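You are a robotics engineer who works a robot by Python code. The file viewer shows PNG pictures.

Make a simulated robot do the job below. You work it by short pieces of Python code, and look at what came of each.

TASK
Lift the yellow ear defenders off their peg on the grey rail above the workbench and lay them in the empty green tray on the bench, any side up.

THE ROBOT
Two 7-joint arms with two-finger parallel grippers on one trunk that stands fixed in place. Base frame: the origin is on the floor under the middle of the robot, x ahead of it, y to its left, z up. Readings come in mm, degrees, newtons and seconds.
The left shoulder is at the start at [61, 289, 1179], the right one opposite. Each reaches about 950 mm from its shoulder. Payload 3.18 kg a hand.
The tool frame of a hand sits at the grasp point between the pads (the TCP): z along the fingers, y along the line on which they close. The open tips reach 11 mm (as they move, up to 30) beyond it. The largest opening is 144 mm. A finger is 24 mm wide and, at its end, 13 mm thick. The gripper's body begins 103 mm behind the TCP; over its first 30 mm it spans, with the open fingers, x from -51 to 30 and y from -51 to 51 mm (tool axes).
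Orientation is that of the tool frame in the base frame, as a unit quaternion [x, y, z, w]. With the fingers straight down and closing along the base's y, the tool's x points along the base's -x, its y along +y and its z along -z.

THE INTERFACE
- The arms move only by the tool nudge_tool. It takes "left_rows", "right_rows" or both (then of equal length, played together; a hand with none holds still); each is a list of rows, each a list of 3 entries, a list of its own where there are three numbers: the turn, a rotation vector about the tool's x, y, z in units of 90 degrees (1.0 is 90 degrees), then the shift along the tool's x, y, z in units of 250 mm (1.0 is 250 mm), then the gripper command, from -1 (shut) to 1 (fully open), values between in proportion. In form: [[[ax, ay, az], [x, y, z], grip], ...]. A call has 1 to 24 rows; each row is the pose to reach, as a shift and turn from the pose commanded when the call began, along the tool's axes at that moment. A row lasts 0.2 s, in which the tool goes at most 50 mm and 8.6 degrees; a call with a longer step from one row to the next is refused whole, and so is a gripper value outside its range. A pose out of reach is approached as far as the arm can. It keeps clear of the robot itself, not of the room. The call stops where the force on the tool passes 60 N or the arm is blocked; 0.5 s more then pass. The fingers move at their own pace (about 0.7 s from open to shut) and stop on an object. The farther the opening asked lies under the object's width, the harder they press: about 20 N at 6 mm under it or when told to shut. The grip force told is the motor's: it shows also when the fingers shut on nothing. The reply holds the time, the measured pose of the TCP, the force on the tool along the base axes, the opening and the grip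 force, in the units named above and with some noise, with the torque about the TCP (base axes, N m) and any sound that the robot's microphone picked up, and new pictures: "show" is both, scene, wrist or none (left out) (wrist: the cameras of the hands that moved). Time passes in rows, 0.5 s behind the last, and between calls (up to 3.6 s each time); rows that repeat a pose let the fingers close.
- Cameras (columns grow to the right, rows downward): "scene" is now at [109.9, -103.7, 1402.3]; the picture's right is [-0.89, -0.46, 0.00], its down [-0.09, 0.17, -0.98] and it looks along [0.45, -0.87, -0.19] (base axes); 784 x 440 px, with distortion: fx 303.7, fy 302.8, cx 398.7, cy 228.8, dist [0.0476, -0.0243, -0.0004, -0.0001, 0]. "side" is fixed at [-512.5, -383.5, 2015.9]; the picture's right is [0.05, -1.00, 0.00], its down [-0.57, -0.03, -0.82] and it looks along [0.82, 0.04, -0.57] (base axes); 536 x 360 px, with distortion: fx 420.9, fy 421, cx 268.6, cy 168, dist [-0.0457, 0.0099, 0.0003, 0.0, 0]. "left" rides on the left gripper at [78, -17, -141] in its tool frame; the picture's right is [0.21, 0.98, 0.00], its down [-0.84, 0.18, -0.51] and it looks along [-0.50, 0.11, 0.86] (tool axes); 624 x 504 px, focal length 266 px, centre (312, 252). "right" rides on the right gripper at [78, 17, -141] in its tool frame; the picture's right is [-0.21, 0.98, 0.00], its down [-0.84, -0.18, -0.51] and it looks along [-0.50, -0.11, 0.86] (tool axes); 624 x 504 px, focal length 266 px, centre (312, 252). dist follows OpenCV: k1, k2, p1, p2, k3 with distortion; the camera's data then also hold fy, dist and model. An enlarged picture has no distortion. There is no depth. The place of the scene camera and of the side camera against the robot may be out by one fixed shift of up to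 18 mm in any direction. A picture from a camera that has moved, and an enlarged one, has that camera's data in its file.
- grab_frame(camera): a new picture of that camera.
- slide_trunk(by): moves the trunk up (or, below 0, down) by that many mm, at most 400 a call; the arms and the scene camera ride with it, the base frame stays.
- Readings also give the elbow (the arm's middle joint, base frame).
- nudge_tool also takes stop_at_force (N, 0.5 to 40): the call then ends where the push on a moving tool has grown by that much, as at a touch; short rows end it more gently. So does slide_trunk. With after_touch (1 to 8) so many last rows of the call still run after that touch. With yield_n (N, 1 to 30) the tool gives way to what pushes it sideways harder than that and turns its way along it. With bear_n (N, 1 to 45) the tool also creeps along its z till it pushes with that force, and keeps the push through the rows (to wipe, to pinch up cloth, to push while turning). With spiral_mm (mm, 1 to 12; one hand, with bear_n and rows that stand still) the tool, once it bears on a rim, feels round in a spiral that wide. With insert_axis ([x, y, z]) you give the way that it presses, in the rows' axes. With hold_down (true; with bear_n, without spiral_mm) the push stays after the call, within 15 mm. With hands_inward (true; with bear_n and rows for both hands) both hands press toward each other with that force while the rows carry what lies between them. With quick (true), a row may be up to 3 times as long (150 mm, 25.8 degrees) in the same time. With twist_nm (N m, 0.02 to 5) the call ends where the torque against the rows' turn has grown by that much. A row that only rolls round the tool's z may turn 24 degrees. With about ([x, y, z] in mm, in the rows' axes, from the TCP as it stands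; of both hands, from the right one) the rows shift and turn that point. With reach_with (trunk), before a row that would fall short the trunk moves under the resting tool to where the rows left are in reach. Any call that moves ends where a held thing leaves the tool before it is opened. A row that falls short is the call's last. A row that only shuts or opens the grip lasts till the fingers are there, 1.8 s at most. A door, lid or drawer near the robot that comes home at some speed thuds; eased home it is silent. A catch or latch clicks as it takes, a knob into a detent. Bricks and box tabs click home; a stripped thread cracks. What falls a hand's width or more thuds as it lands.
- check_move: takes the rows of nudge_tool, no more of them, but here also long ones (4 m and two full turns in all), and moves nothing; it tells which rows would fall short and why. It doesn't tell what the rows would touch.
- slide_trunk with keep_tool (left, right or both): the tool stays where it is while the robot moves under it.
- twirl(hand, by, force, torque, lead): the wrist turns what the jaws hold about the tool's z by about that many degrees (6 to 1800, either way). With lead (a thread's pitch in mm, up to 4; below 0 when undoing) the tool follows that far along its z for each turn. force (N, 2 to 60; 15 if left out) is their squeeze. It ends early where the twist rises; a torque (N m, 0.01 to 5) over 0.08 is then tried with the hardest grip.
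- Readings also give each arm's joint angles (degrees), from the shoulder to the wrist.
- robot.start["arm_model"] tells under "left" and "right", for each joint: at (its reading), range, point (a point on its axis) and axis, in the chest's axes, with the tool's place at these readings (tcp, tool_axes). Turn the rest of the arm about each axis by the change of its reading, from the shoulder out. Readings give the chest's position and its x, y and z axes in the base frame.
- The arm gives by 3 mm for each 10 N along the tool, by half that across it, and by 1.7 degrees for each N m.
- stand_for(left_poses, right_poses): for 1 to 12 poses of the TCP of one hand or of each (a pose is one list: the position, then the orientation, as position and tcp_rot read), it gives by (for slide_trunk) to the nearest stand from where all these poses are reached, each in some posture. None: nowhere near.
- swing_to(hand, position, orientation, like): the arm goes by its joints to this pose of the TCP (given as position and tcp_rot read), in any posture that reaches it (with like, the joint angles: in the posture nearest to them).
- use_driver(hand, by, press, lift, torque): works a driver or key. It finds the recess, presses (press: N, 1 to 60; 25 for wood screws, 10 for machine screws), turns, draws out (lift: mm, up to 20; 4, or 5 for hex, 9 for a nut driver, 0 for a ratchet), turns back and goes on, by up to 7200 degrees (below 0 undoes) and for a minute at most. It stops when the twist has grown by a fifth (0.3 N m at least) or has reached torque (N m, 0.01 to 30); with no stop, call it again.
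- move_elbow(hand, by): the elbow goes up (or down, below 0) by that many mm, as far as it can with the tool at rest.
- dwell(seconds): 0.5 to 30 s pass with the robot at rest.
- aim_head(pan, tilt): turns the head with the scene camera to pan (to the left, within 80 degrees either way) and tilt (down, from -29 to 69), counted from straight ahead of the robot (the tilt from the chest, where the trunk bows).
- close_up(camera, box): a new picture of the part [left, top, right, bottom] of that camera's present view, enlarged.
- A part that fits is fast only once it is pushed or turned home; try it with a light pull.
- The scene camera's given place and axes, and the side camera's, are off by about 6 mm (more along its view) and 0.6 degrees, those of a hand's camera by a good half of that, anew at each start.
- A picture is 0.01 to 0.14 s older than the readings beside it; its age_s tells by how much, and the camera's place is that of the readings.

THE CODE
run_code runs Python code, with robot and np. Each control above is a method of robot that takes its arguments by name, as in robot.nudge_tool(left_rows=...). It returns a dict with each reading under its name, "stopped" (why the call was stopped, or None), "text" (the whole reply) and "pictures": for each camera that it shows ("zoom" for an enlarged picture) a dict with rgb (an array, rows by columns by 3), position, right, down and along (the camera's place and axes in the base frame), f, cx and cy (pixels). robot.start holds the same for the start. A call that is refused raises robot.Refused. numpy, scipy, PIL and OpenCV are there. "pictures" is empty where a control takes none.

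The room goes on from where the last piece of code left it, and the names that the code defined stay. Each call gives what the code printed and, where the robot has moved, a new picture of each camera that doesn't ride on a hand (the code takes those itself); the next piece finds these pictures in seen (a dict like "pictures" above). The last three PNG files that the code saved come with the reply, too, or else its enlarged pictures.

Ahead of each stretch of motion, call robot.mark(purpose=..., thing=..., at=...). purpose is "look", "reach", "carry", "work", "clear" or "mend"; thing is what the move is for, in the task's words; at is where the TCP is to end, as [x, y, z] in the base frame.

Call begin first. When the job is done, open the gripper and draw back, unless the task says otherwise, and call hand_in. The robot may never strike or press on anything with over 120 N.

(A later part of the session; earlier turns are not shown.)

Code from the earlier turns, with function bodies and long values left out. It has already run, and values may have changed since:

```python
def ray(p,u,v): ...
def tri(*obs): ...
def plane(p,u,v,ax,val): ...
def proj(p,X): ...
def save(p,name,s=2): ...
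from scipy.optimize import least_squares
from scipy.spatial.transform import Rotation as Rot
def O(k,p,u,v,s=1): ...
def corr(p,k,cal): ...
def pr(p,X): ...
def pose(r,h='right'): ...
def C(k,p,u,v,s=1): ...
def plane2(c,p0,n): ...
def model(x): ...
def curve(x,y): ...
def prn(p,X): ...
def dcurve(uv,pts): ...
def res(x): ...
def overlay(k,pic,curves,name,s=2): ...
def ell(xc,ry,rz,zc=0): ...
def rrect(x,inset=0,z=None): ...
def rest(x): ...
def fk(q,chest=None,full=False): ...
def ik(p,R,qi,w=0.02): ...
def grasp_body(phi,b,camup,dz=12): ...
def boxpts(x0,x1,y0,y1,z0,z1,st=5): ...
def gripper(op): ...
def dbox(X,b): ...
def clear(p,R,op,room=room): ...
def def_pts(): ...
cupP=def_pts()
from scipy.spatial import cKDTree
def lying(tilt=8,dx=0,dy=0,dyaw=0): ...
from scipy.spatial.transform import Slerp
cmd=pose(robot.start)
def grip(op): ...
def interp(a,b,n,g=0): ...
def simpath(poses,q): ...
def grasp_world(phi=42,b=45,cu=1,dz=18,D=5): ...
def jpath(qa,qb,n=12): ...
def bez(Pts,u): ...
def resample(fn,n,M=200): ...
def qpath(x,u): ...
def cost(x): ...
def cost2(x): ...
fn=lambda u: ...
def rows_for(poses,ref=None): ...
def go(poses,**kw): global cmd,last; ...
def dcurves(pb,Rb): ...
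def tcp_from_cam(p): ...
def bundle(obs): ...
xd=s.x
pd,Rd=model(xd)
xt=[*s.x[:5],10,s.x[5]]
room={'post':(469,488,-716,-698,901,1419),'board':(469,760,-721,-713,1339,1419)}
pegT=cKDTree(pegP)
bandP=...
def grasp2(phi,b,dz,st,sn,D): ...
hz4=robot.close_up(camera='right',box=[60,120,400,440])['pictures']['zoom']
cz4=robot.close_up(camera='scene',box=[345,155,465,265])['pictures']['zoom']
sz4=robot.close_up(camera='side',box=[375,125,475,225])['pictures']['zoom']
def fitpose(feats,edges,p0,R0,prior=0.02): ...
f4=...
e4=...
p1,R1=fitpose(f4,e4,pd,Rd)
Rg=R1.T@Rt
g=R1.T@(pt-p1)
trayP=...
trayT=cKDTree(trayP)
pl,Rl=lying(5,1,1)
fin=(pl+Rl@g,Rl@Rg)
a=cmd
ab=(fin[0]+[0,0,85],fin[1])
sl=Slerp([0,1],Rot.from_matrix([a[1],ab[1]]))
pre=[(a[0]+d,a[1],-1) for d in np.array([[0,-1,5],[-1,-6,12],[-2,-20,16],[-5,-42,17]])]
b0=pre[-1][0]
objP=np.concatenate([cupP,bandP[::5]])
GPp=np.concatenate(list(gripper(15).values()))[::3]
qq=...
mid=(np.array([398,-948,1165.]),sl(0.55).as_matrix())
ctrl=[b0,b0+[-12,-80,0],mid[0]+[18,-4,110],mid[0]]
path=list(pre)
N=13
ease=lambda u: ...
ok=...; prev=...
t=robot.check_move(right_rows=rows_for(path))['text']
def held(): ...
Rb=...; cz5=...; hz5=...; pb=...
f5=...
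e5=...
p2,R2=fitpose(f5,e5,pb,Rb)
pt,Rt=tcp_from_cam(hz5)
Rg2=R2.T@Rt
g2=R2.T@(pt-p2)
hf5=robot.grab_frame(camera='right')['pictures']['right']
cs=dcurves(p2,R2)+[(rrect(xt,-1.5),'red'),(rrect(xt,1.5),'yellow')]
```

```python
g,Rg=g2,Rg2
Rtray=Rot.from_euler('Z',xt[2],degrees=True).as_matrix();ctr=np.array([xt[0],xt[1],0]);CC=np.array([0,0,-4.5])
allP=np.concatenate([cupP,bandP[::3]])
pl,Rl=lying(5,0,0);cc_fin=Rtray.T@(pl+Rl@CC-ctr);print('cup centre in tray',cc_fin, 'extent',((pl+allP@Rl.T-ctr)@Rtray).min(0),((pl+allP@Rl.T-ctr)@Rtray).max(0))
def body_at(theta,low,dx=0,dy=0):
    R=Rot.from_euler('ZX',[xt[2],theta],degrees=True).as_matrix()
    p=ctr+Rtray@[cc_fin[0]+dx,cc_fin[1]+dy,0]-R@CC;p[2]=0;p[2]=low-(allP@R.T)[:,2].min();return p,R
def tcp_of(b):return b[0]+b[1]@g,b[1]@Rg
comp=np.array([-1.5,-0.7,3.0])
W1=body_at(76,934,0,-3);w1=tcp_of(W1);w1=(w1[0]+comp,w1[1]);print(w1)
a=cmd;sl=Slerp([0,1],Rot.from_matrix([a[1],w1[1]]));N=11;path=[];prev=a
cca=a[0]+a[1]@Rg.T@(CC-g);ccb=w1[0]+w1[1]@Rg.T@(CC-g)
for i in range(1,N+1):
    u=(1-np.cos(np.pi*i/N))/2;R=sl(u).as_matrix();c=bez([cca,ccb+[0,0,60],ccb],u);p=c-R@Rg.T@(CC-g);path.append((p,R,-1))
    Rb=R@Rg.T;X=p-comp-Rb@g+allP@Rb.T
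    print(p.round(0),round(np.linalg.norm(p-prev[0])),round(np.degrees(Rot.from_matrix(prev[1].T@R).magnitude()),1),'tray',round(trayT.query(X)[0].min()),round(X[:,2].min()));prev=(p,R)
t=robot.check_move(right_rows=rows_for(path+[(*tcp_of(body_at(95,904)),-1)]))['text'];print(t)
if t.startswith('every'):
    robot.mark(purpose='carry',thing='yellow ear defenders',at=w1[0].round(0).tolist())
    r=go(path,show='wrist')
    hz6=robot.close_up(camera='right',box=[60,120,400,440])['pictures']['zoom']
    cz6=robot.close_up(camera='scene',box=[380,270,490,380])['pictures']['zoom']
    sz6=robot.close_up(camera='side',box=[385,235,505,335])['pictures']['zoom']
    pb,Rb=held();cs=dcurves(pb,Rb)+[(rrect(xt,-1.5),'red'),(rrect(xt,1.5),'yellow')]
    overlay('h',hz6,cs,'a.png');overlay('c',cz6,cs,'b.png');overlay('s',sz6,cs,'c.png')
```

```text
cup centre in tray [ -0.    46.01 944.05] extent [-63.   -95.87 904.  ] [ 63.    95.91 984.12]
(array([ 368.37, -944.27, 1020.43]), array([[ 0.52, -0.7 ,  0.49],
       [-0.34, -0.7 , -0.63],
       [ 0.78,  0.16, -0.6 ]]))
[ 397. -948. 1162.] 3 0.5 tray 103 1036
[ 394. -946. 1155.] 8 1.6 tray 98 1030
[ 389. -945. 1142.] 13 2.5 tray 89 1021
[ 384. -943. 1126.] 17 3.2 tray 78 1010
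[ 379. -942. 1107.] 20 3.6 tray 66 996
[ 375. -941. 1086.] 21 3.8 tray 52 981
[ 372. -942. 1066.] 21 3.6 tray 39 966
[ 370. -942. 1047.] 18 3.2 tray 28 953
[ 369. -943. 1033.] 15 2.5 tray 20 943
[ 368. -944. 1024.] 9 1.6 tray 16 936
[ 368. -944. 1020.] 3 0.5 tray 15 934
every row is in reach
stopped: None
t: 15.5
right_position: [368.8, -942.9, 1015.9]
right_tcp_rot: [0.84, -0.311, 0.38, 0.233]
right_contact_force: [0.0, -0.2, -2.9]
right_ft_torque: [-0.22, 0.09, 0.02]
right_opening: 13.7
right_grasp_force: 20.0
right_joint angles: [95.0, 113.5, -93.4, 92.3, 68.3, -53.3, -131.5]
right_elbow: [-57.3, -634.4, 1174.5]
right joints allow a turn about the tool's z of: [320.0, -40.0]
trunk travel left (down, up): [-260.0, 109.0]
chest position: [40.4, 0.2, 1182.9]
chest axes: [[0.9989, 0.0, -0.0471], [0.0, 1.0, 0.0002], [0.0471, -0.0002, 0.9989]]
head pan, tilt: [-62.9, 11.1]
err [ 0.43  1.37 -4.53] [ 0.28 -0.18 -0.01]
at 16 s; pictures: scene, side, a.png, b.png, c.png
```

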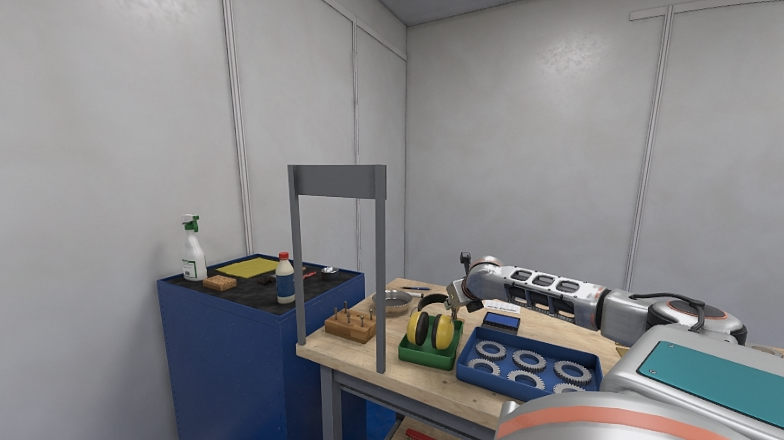

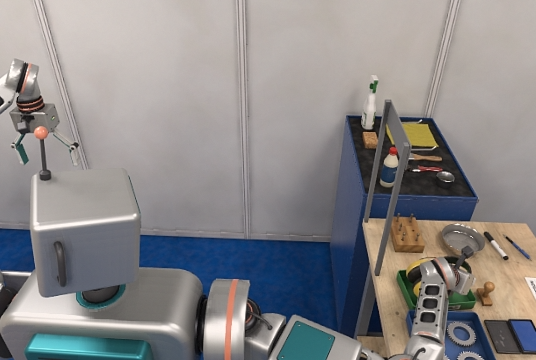

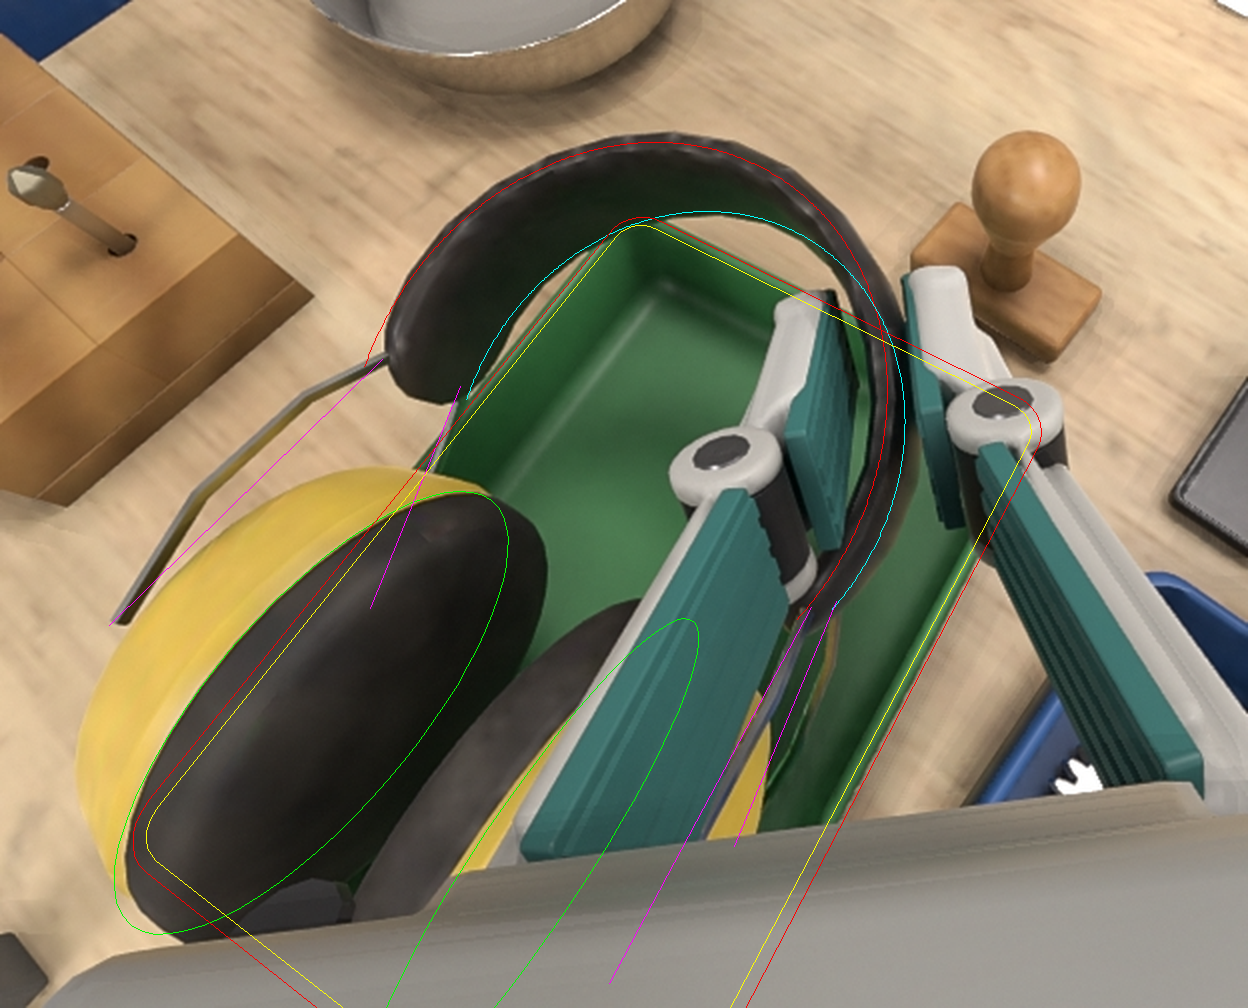

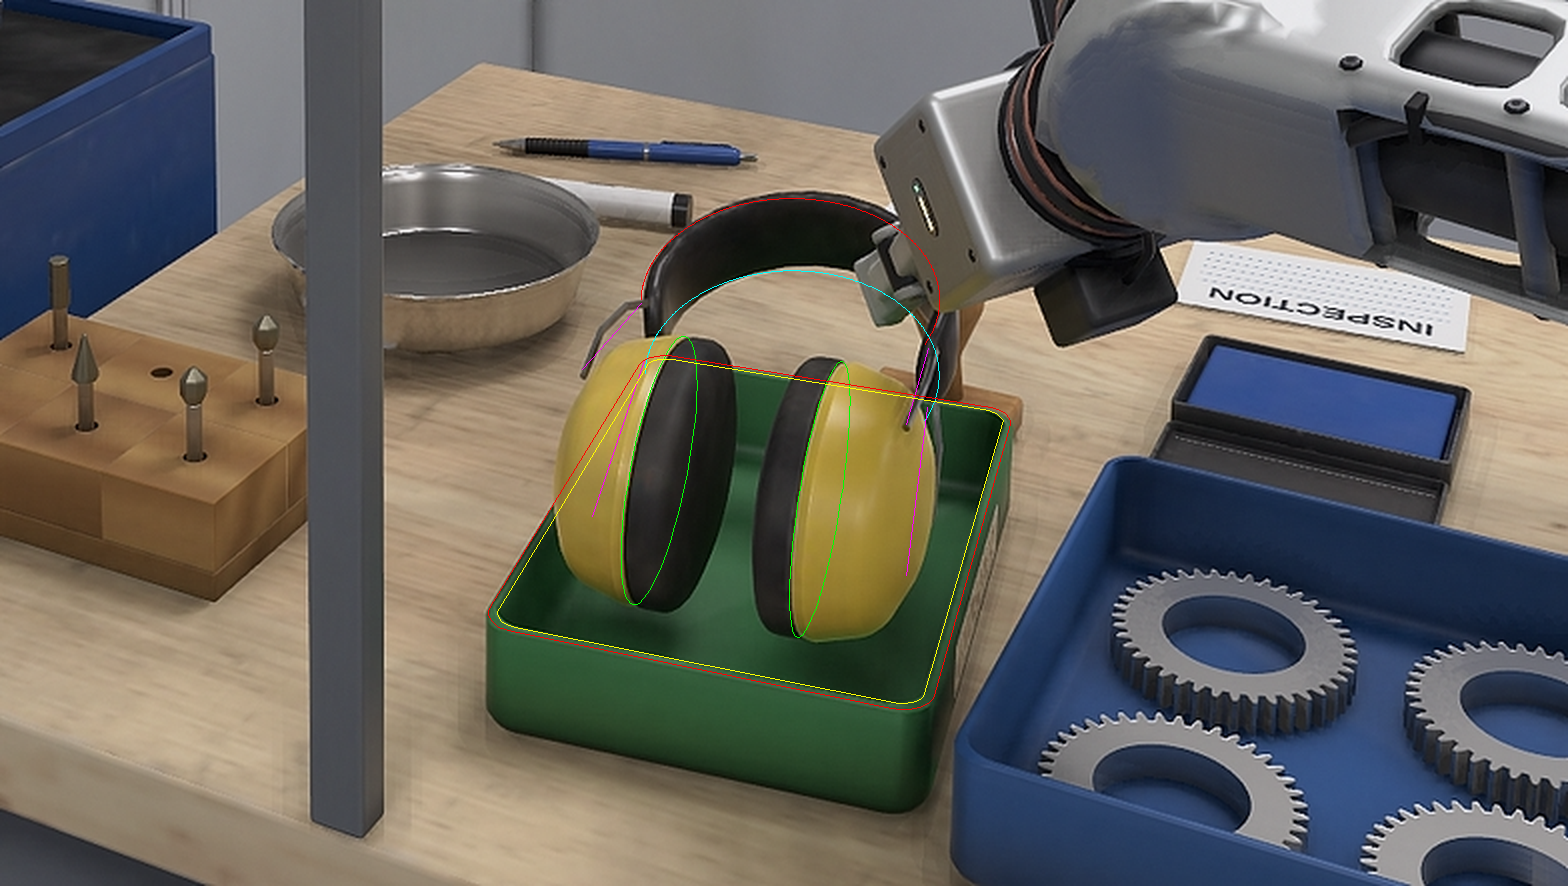

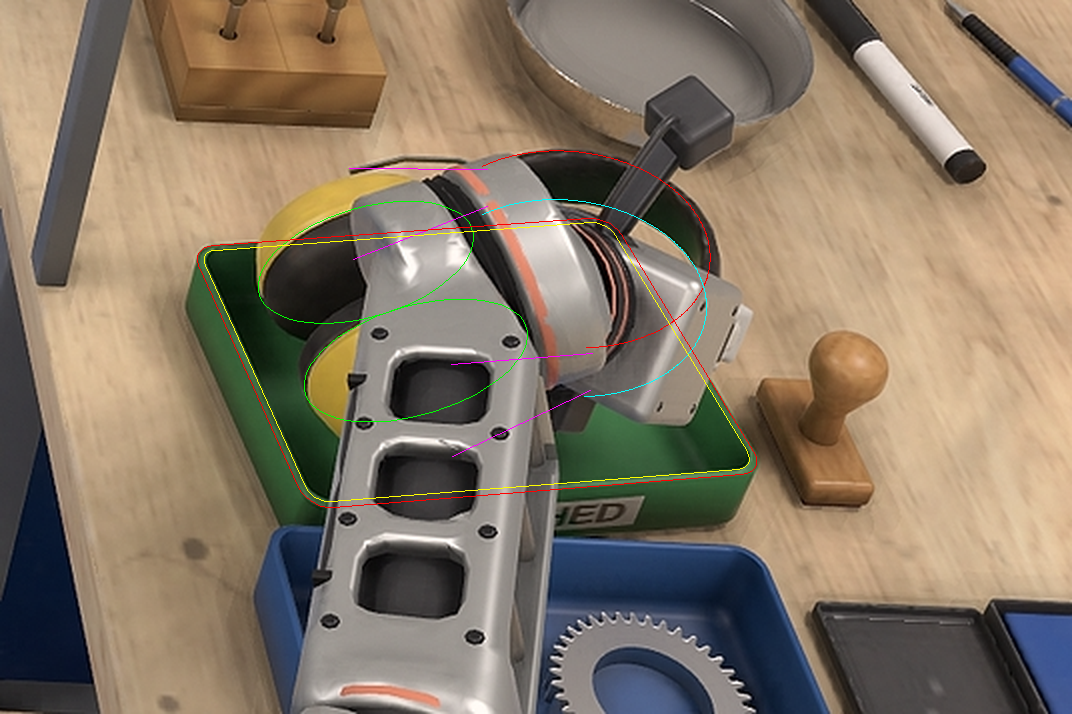

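```python
f6=[(1,1,'p','h',hz6,120,622,2),(1,1,'e','h',hz6,388,358,2),(1,1,'p','c',cz6,584,376,2),(1,1,'e','c',cz6,645,304,2),(-1,1,'p','c',cz6,906,429,2),(1,1,'p','s',sz6,350,171,2)]
e6=[('h',hz6,u,v,2) for u,v in [(402,290),(442,232),(500,191),(580,155),(660,142),(730,154),(800,190),(850,245),(883,320),(890,400),(878,480)]]
p3,R3=fitpose(f6,e6,pb,Rb);print(p3,Rot.from_matrix(R3).as_euler('ZXY',degrees=True),(p3+allP@R3.T)[:,2].min())
pt,Rt=tcp_from_cam(hz6);print(pt,pt-cmd[0],Rot.from_matrix(Rt@cmd[1].T).as_rotvec(degrees=True));Rg3=R3.T@Rt;g3=R3.T@(pt-p3);print(g3,Rot.from_matrix(Rg@Rg3.T).as_rotvec(degrees=True))
g,Rg=g3,Rg3
for theta in (94,96,98):
  for dx,dy in ((0,0),(2,1)):
    b_=body_at(theta,904,dx,dy);p,R=tcp_of(b_);X=b_[0]+allP@b_[1].T;L=(X-ctr)@Rtray
    out=[]
    for op in (14,24):
        Ft=gripper(op)['fing'];F=p+Ft@R.T;d=trayT.query(F)[0];out.append((op,round(d.min(),1),Ft[d.argmin()].round(0).tolist(),round(F[:,2].min())))
    print(theta,dx,dy,p.round(1),R[:,2],'band low',round((b_[0]+bandP@b_[1].T)[:,2].min()),L.min(0)[:2],L.max(0)[:2],out)
```

```text
fit [-0.04 -0.91 -1.44 -1.57  0.05 -0.62] 1.1126525636841138
[ 400.69 -840.68  973.35] [ 7.83 74.57 -0.08] 931.3526042806873
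[ 370.52 -942.64 1016.07] [ 2.15  1.63 -4.36] [ 0.16 -0.27  0.02]
[-43.64  15.4  104.82] [-1.55 -0.53 -0.42]
94 0 0 [ 371.7 -948.8  951.8] [ 0.47 -0.39 -0.8 ] band low 917 [-63.   -95.98] [63.   95.95] [(14, np.float64(3.7), [12.0, 21.0, 30.0], 920), (24, np.float64(1.5), [12.0, 26.0, 27.0], 919)]
94 2 1 [ 373.5 -947.6  951.8] [ 0.47 -0.39 -0.8 ] band low 917 [-61.   -94.98] [65.   96.95] [(14, np.float64(4.7), [12.0, 21.0, 30.0], 920), (24, np.float64(2.7), [12.0, 26.0, 27.0], 919)]
96 0 0 [ 371.7 -949.   947.9] [ 0.46 -0.36 -0.81] band low 912 [-63.   -95.81] [63.   95.85] [(14, np.float64(3.6), [12.0, 21.0, 30.0], 915), (24, np.float64(1.0), [12.0, 26.0, 30.0], 915)]
96 2 1 [ 373.5 -947.8  947.9] [ 0.46 -0.36 -0.81] band low 912 [-61.   -94.81] [65.   96.85] [(14, np.float64(4.8), [12.0, 21.0, 30.0], 915), (24, np.float64(2.8), [-12.0, 26.0, -4.0], 915)]
98 0 0 [ 371.7 -949.1  944.2] [ 0.46 -0.33 -0.83] band low 907 [-63.   -95.57] [63.   95.76] [(14, np.float64(4.1), [12.0, 21.0, 30.0], 911), (24, np.float64(1.2), [12.0, 26.0, 30.0], 910)]
98 2 1 [ 373.5 -947.8  944.2] [ 0.46 -0.33 -0.83] band low 907 [-61.   -94.57] [65.   96.76] [(14, np.float64(5.2), [12.0, 21.0, 30.0], 911), (24, np.float64(1.6), [-12.0, 26.0, -7.0], 910)]
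at 16 s; pictures: none, as the robot has not moved
```

```python
comp=np.array([-2.0,-1.5,4.2]);path=[];prev=cmd
for theta,low,dx,dy in ((76,926,0.7,-2),(79,917,1.3,-0.5),(83,910,2,0.5),(87,906.5,2,1.5),(90.5,905,2,1.5),(93.5,904.3,2,1.5),(95.5,903.8,2,1.5),(96.5,903.5,2,1.5)):
    b_=body_at(theta,low,dx,dy);p,R=tcp_of(b_);path.append((p+comp,R,-1));X=b_[0]+allP@b_[1].T;F=p+gripper(14)['fing']@R.T
    print(p.round(1),round(np.linalg.norm(p+comp-prev[0])),round(trayT.query(X)[0].min(),1),round(trayT.query(F)[0].min(),1));prev=path[-1]
t=robot.check_move(right_rows=rows_for(path))['text'];print(t)
if t.startswith('every'):
    robot.mark(purpose='carry',thing='yellow ear defenders',at=(path[-1][0]-comp).round(0).tolist())
    r=go(path,show='wrist',stop_at_force=7)
    hz7=robot.close_up(camera='right',box=[60,120,400,440])['pictures']['zoom']
    cz7=robot.close_up(camera='scene',box=[390,295,480,380])['pictures']['zoom']
    sz7=robot.close_up(camera='side',box=[385,235,505,335])['pictures']['zoom']
    pb,Rb=held();cs=dcurves(pb,Rb)+[(rrect(xt,-1.5),'red'),(rrect(xt,1.5),'yellow')];print((pb+allP@Rb.T)[:,2].min())
    overlay('h',hz7,cs,'a.png');overlay('c',cz7,cs,'b.png');overlay('s',sz7,cs,'c.png')
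```

```text
[ 371.5 -943.  1008. ] 8 11.9 45.8
[ 372.2 -943.5  993.4] 15 7.9 31.5
[ 373.1 -944.6  978.7] 15 6.0 19.9
[ 373.2 -945.3  967.6] 11 4.7 12.7
[ 373.3 -946.4  959.4] 8 4.6 5.8
[ 373.4 -947.   953. ] 6 4.3 4.6
[ 373.5 -947.2  948.7] 4 4.5 5.4
[ 373.5 -947.3  946.5] 2 4.8 5.3
every row is in reach
stopped: None
t: 18.9
right_position: [371.8, -947.7, 948.8]
right_tcp_rot: [0.88, -0.363, 0.297, 0.076]
right_contact_force: [0.6, 0.2, -2.1]
right_ft_torque: [-0.2, 0.08, -0.01]
right_opening: 13.7
right_grasp_force: 19.8
right_joint angles: [95.2, 105.5, -96.3, 72.0, 103.7, -59.0, -151.6]
right_elbow: [-8.5, -648.2, 1177.1]
right joints allow a turn about the tool's z of: [330.0, -20.0]
trunk travel left (down, up): [-260.0, 109.0]
chest position: [40.5, 0.2, 1182.4]
chest axes: [[0.9989, 0.0, -0.0476], [0.0, 1.0, 0.0002], [0.0476, -0.0002, 0.9989]]
head pan, tilt: [-62.9, 11.1]
err [ 0.33  1.1  -1.89] [-0.06 -0.31  0.38]
905.8021865748797
at 19 s; pictures: scene, side, a.png, b.png, c.png
```

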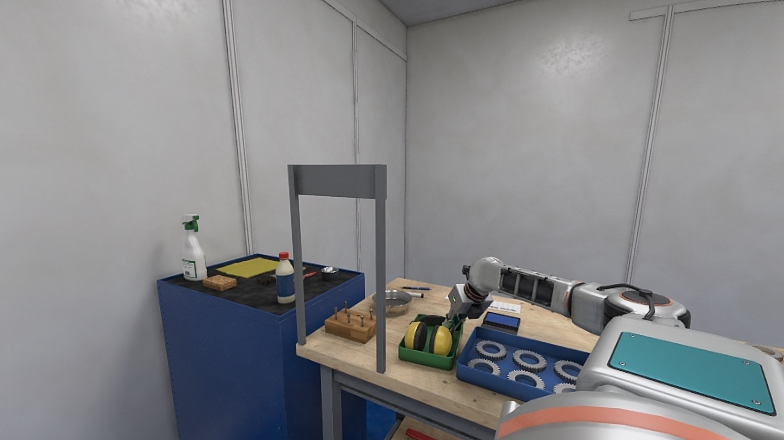

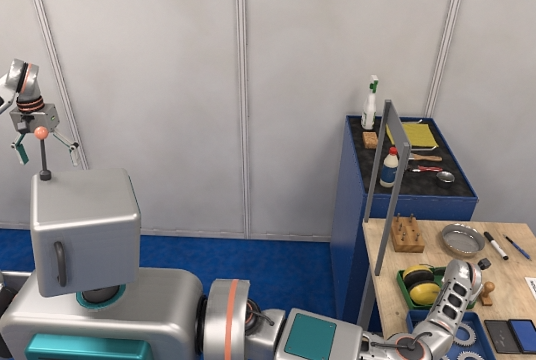

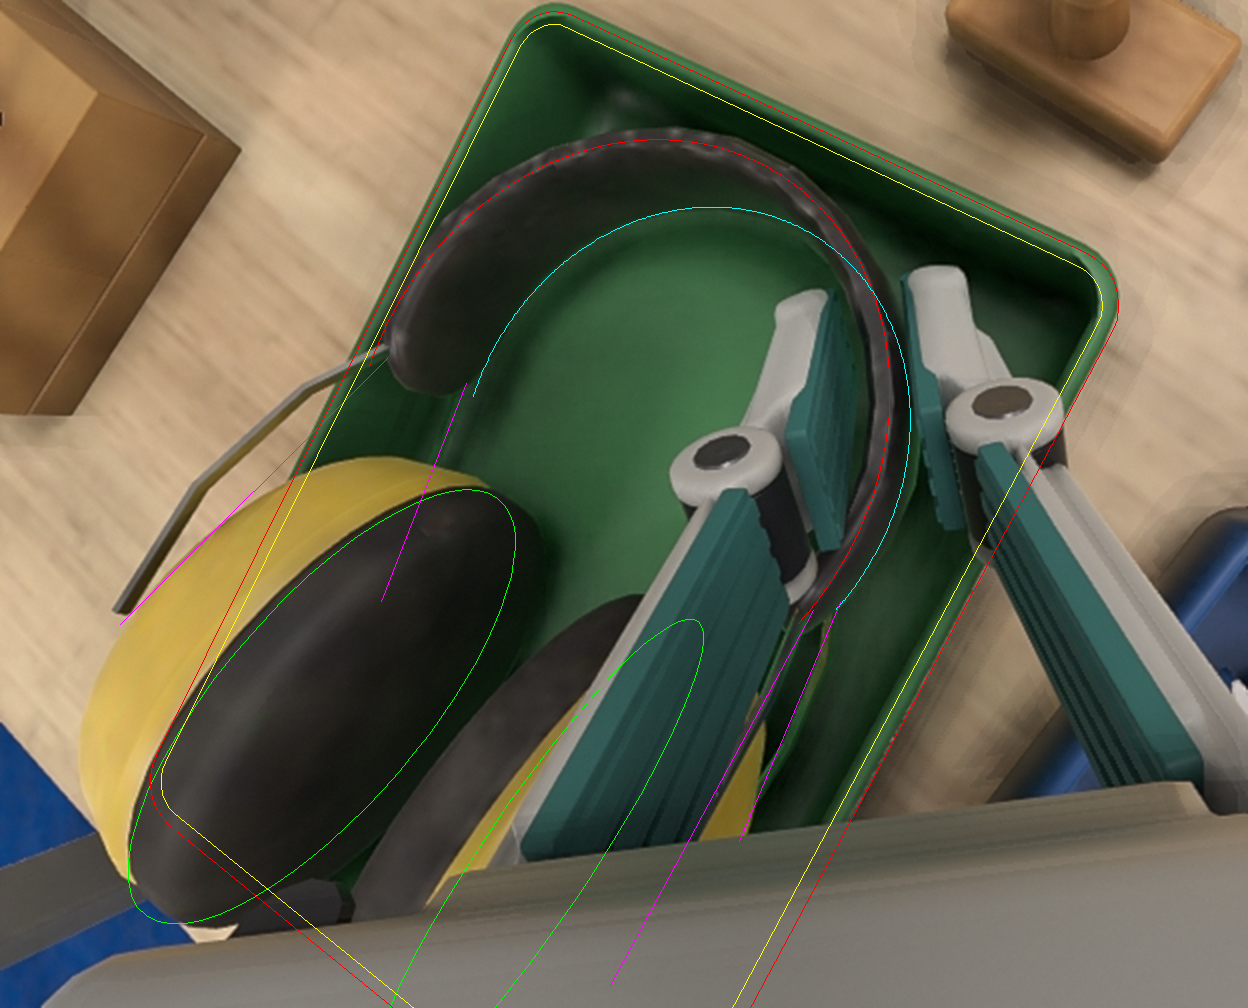

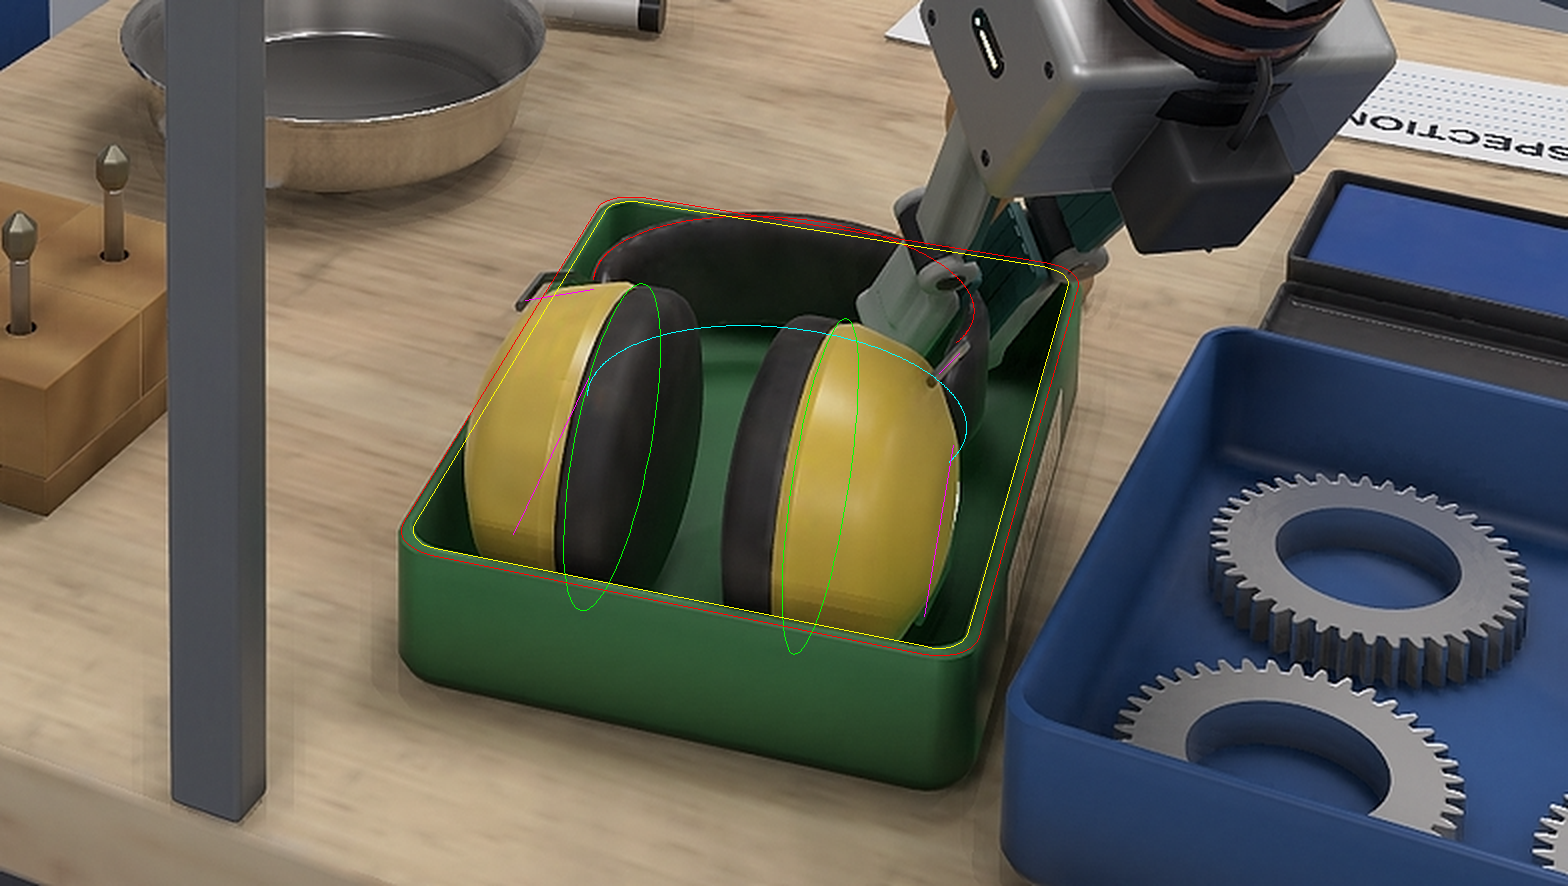

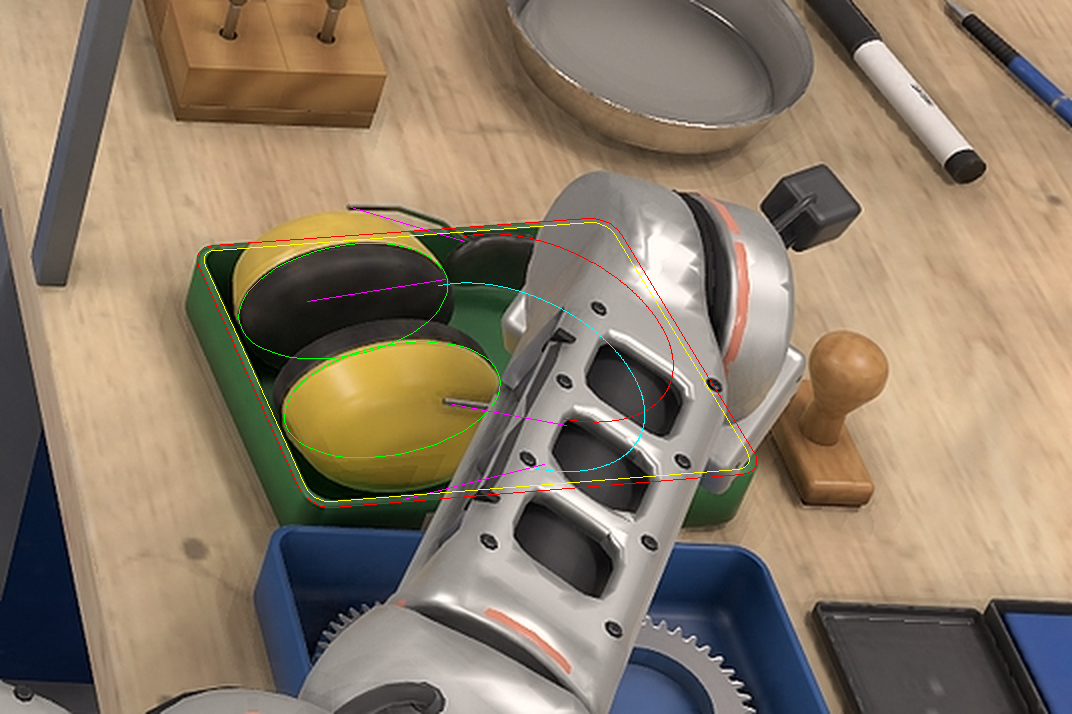

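```python
a=cmd;dn=np.array([0.7,0,-4.0])
robot.mark(purpose='carry',thing='yellow ear defenders',at=(pose(last)[0]+dn).round(0).tolist())
r=go([(a[0]+dn*0.6,a[1],-1),(a[0]+dn,a[1],-1)],stop_at_force=8)
if r['stopped'] is None and r['right_contact_force'][2]<5:
    robot.mark(purpose='clear',thing='yellow ear defenders',at=pose(r)[0].round(0).tolist())
    r=go([(*cmd,grip(23)),(*cmd,grip(23))],show='wrist')
hz8=robot.close_up(camera='right',box=[60,120,400,440])['pictures']['zoom']
cz8=robot.close_up(camera='scene',box=[390,295,480,380])['pictures']['zoom']
pb,Rb=held();cs=dcurves(pb,Rb)+[(rrect(xt,-1.5),'red'),(rrect(xt,1.5),'yellow')]
overlay('h',hz8,cs,'a.png');overlay('c',cz8,cs,'b.png')
```

```text
stopped: None
t: 19.8
right_position: [372.7, -947.2, 945.4]
right_tcp_rot: [0.88, -0.365, 0.294, 0.074]
right_contact_force: [-0.7, -0.7, 0.7]
right_ft_torque: [0.07, 0.1, 0.1]
right_opening: 13.5
right_grasp_force: 19.5
right_joint angles: [95.2, 105.1, -96.7, 71.4, 104.4, -58.9, -152.1]
right_elbow: [-4.0, -646.3, 1176.1]
right joints allow a turn about the tool's z of: [330.0, -20.0]
trunk travel left (down, up): [-260.0, 109.0]
chest position: [40.2, 0.4, 1182.5]
chest axes: [[0.9989, 0.0, -0.0474], [0.0, 1.0, 0.0], [0.0474, 0.0, 0.9989]]
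head pan, tilt: [-62.9, 11.1]
err [ 0.53  1.6  -1.29] [ 0.33 -0.11  0.22]
stopped: None
t: 20.6
right_position: [373.1, -946.6, 943.7]
right_tcp_rot: [0.879, -0.368, 0.294, 0.076]
right_contact_force: [-1.3, -0.1, -0.1]
right_mean force: [-0.36, -0.03, -0.06]
right_ft_torque: [-0.03, 0.01, -0.01]
right_opening: 22.8
right_grasp_force: 0.0
right_joint angles: [94.9, 105.1, -96.8, 71.6, 103.9, -58.7, -151.2]
right_elbow: [-4.0, -646.3, 1176.1]
right joints allow a turn about the tool's z of: [330.0, -20.0]
trunk travel left (down, up): [-260.0, 109.0]
chest position: [40.3, 0.4, 1182.4]
chest axes: [[0.9989, 0.0, -0.0474], [0.0, 1.0, 0.0], [0.0474, 0.0, 0.9989]]
head pan, tilt: [-62.9, 11.1]
err [ 0.93  2.2  -2.99] [ 0.22 -0.09 -0.19]
at 21 s; pictures: scene, side, a.png, b.png
```

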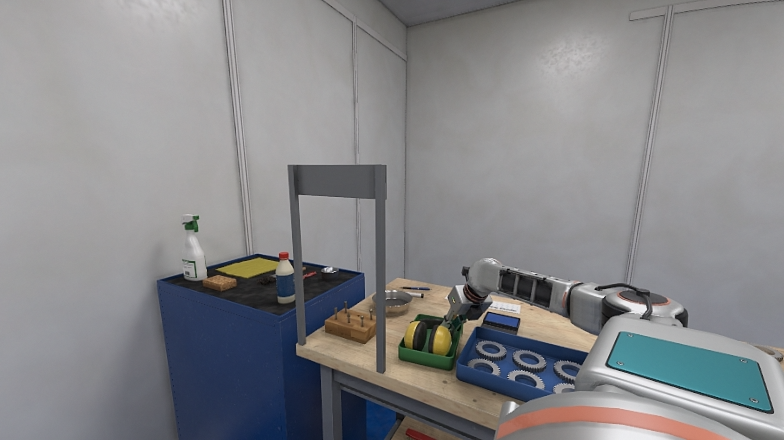

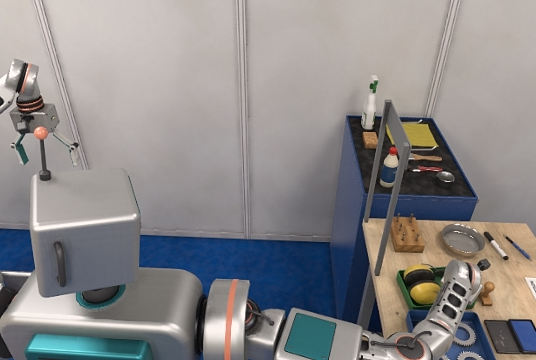

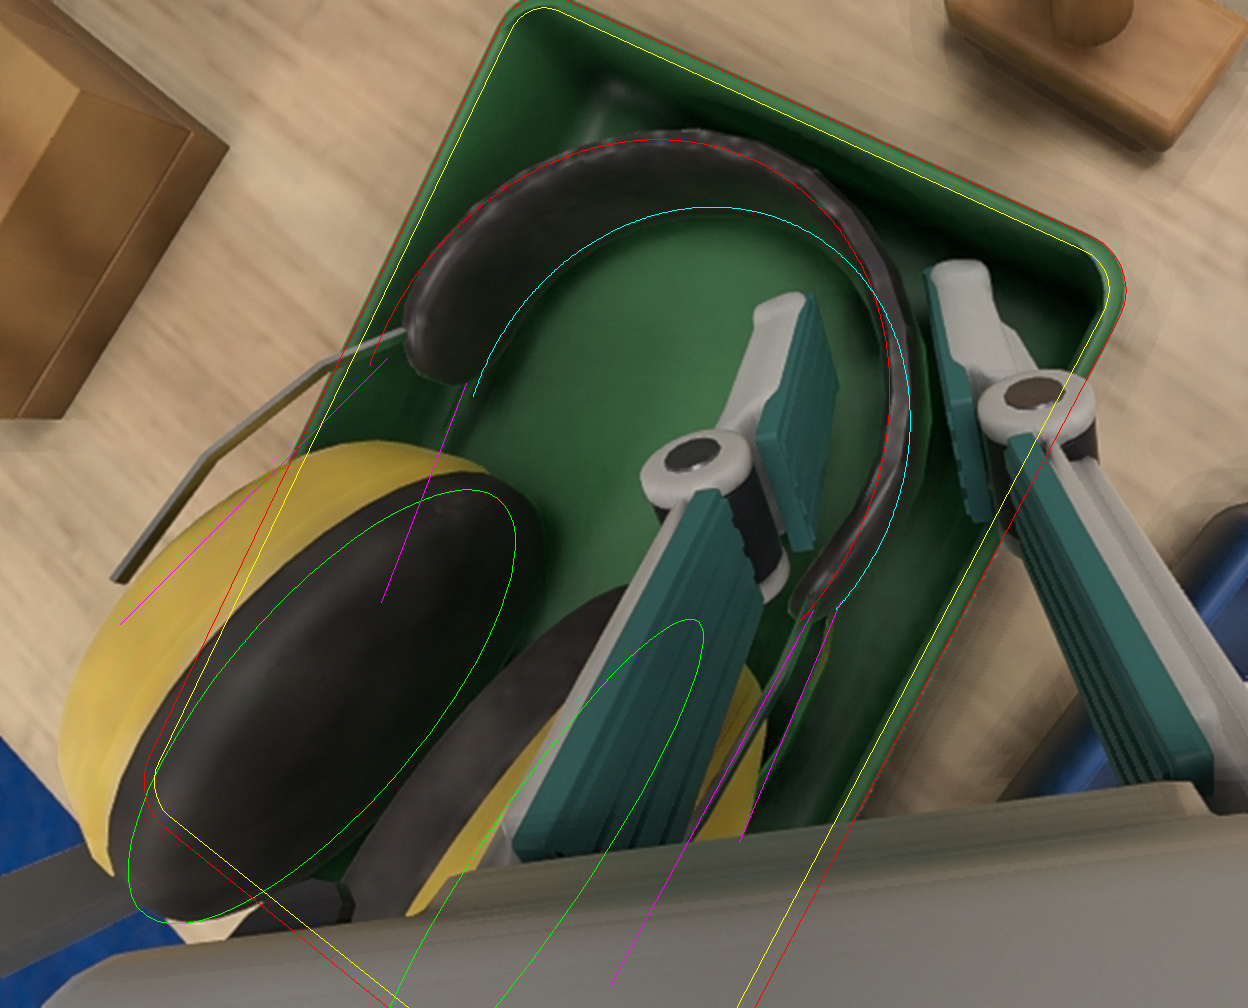

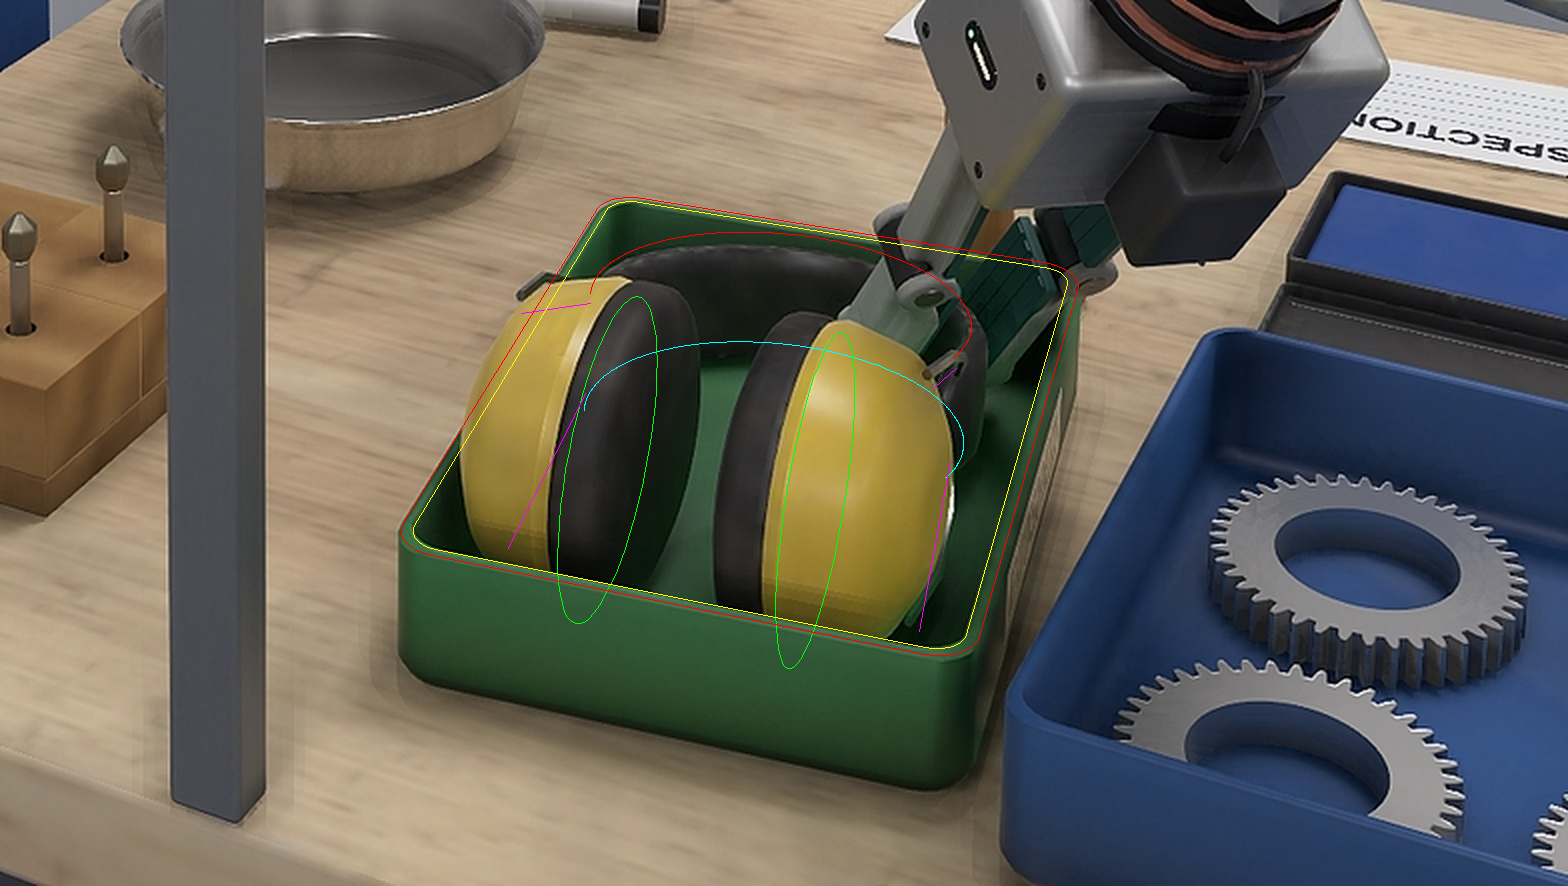

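```python
a=cmd;z=a[1][:,2];path=[]
for back,up,op in ((5,0,23),(16,0,23),(34,0,23),(58,2,23),(86,6,23),(112,14,50),(134,24,90),(150,33,130),(159,39,144),(162,41,144)):
    path.append((a[0]-back*z+[0,0,up],a[1],grip(op)))
t=robot.check_move(right_rows=rows_for(path))['text'];print(t,path[-1][0])
if t.startswith('every'):
    robot.mark(purpose='clear',thing='yellow ear defenders',at=path[-1][0].round(0).tolist())
    r=go(path,show='wrist')
    hz9=robot.grab_frame(camera='right')['pictures']['right']
    cz9=robot.close_up(camera='scene',box=[310,260,530,400])['pictures']['zoom']
    sz9=robot.close_up(camera='side',box=[340,190,536,360])['pictures']['zoom']
    cs=[(rrect(xt,-1.5),'red')]
    overlay('h',hz9,cs,'a.png');overlay('c',cz9,cs,'b.png');overlay('s',sz9,cs,'c.png')
```

```text
every row is in reach [ 297.54 -891.86 1119.72]
stopped: None
t: 23.0
right_position: [297.1, -890.5, 1117.8]
right_tcp_rot: [0.879, -0.367, 0.296, 0.077]
right_contact_force: [-0.2, 0.8, -0.3]
right_ft_torque: [-0.04, 0.0, 0.05]
right_opening: 144.1
right_grasp_force: 0.1
right_joint angles: [88.4, 117.5, -65.2, 88.3, 113.0, -90.0, -136.8]
right_elbow: [-81.2, -624.4, 1203.2]
right joints allow a turn about the tool's z of: [350.0, -40.0]
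trunk travel left (down, up): [-260.0, 109.0]
chest position: [41.2, 0.1, 1177.0]
chest axes: [[0.9985, 0.0, -0.054], [0.0, 1.0, -0.0001], [0.054, 0.0001, 0.9985]]
head pan, tilt: [-62.9, 11.1]
err [-0.44  1.36 -1.92] [ 0.   -0.24 -0.11]
at 23 s; pictures: scene, side, a.png, b.png, c.png
```

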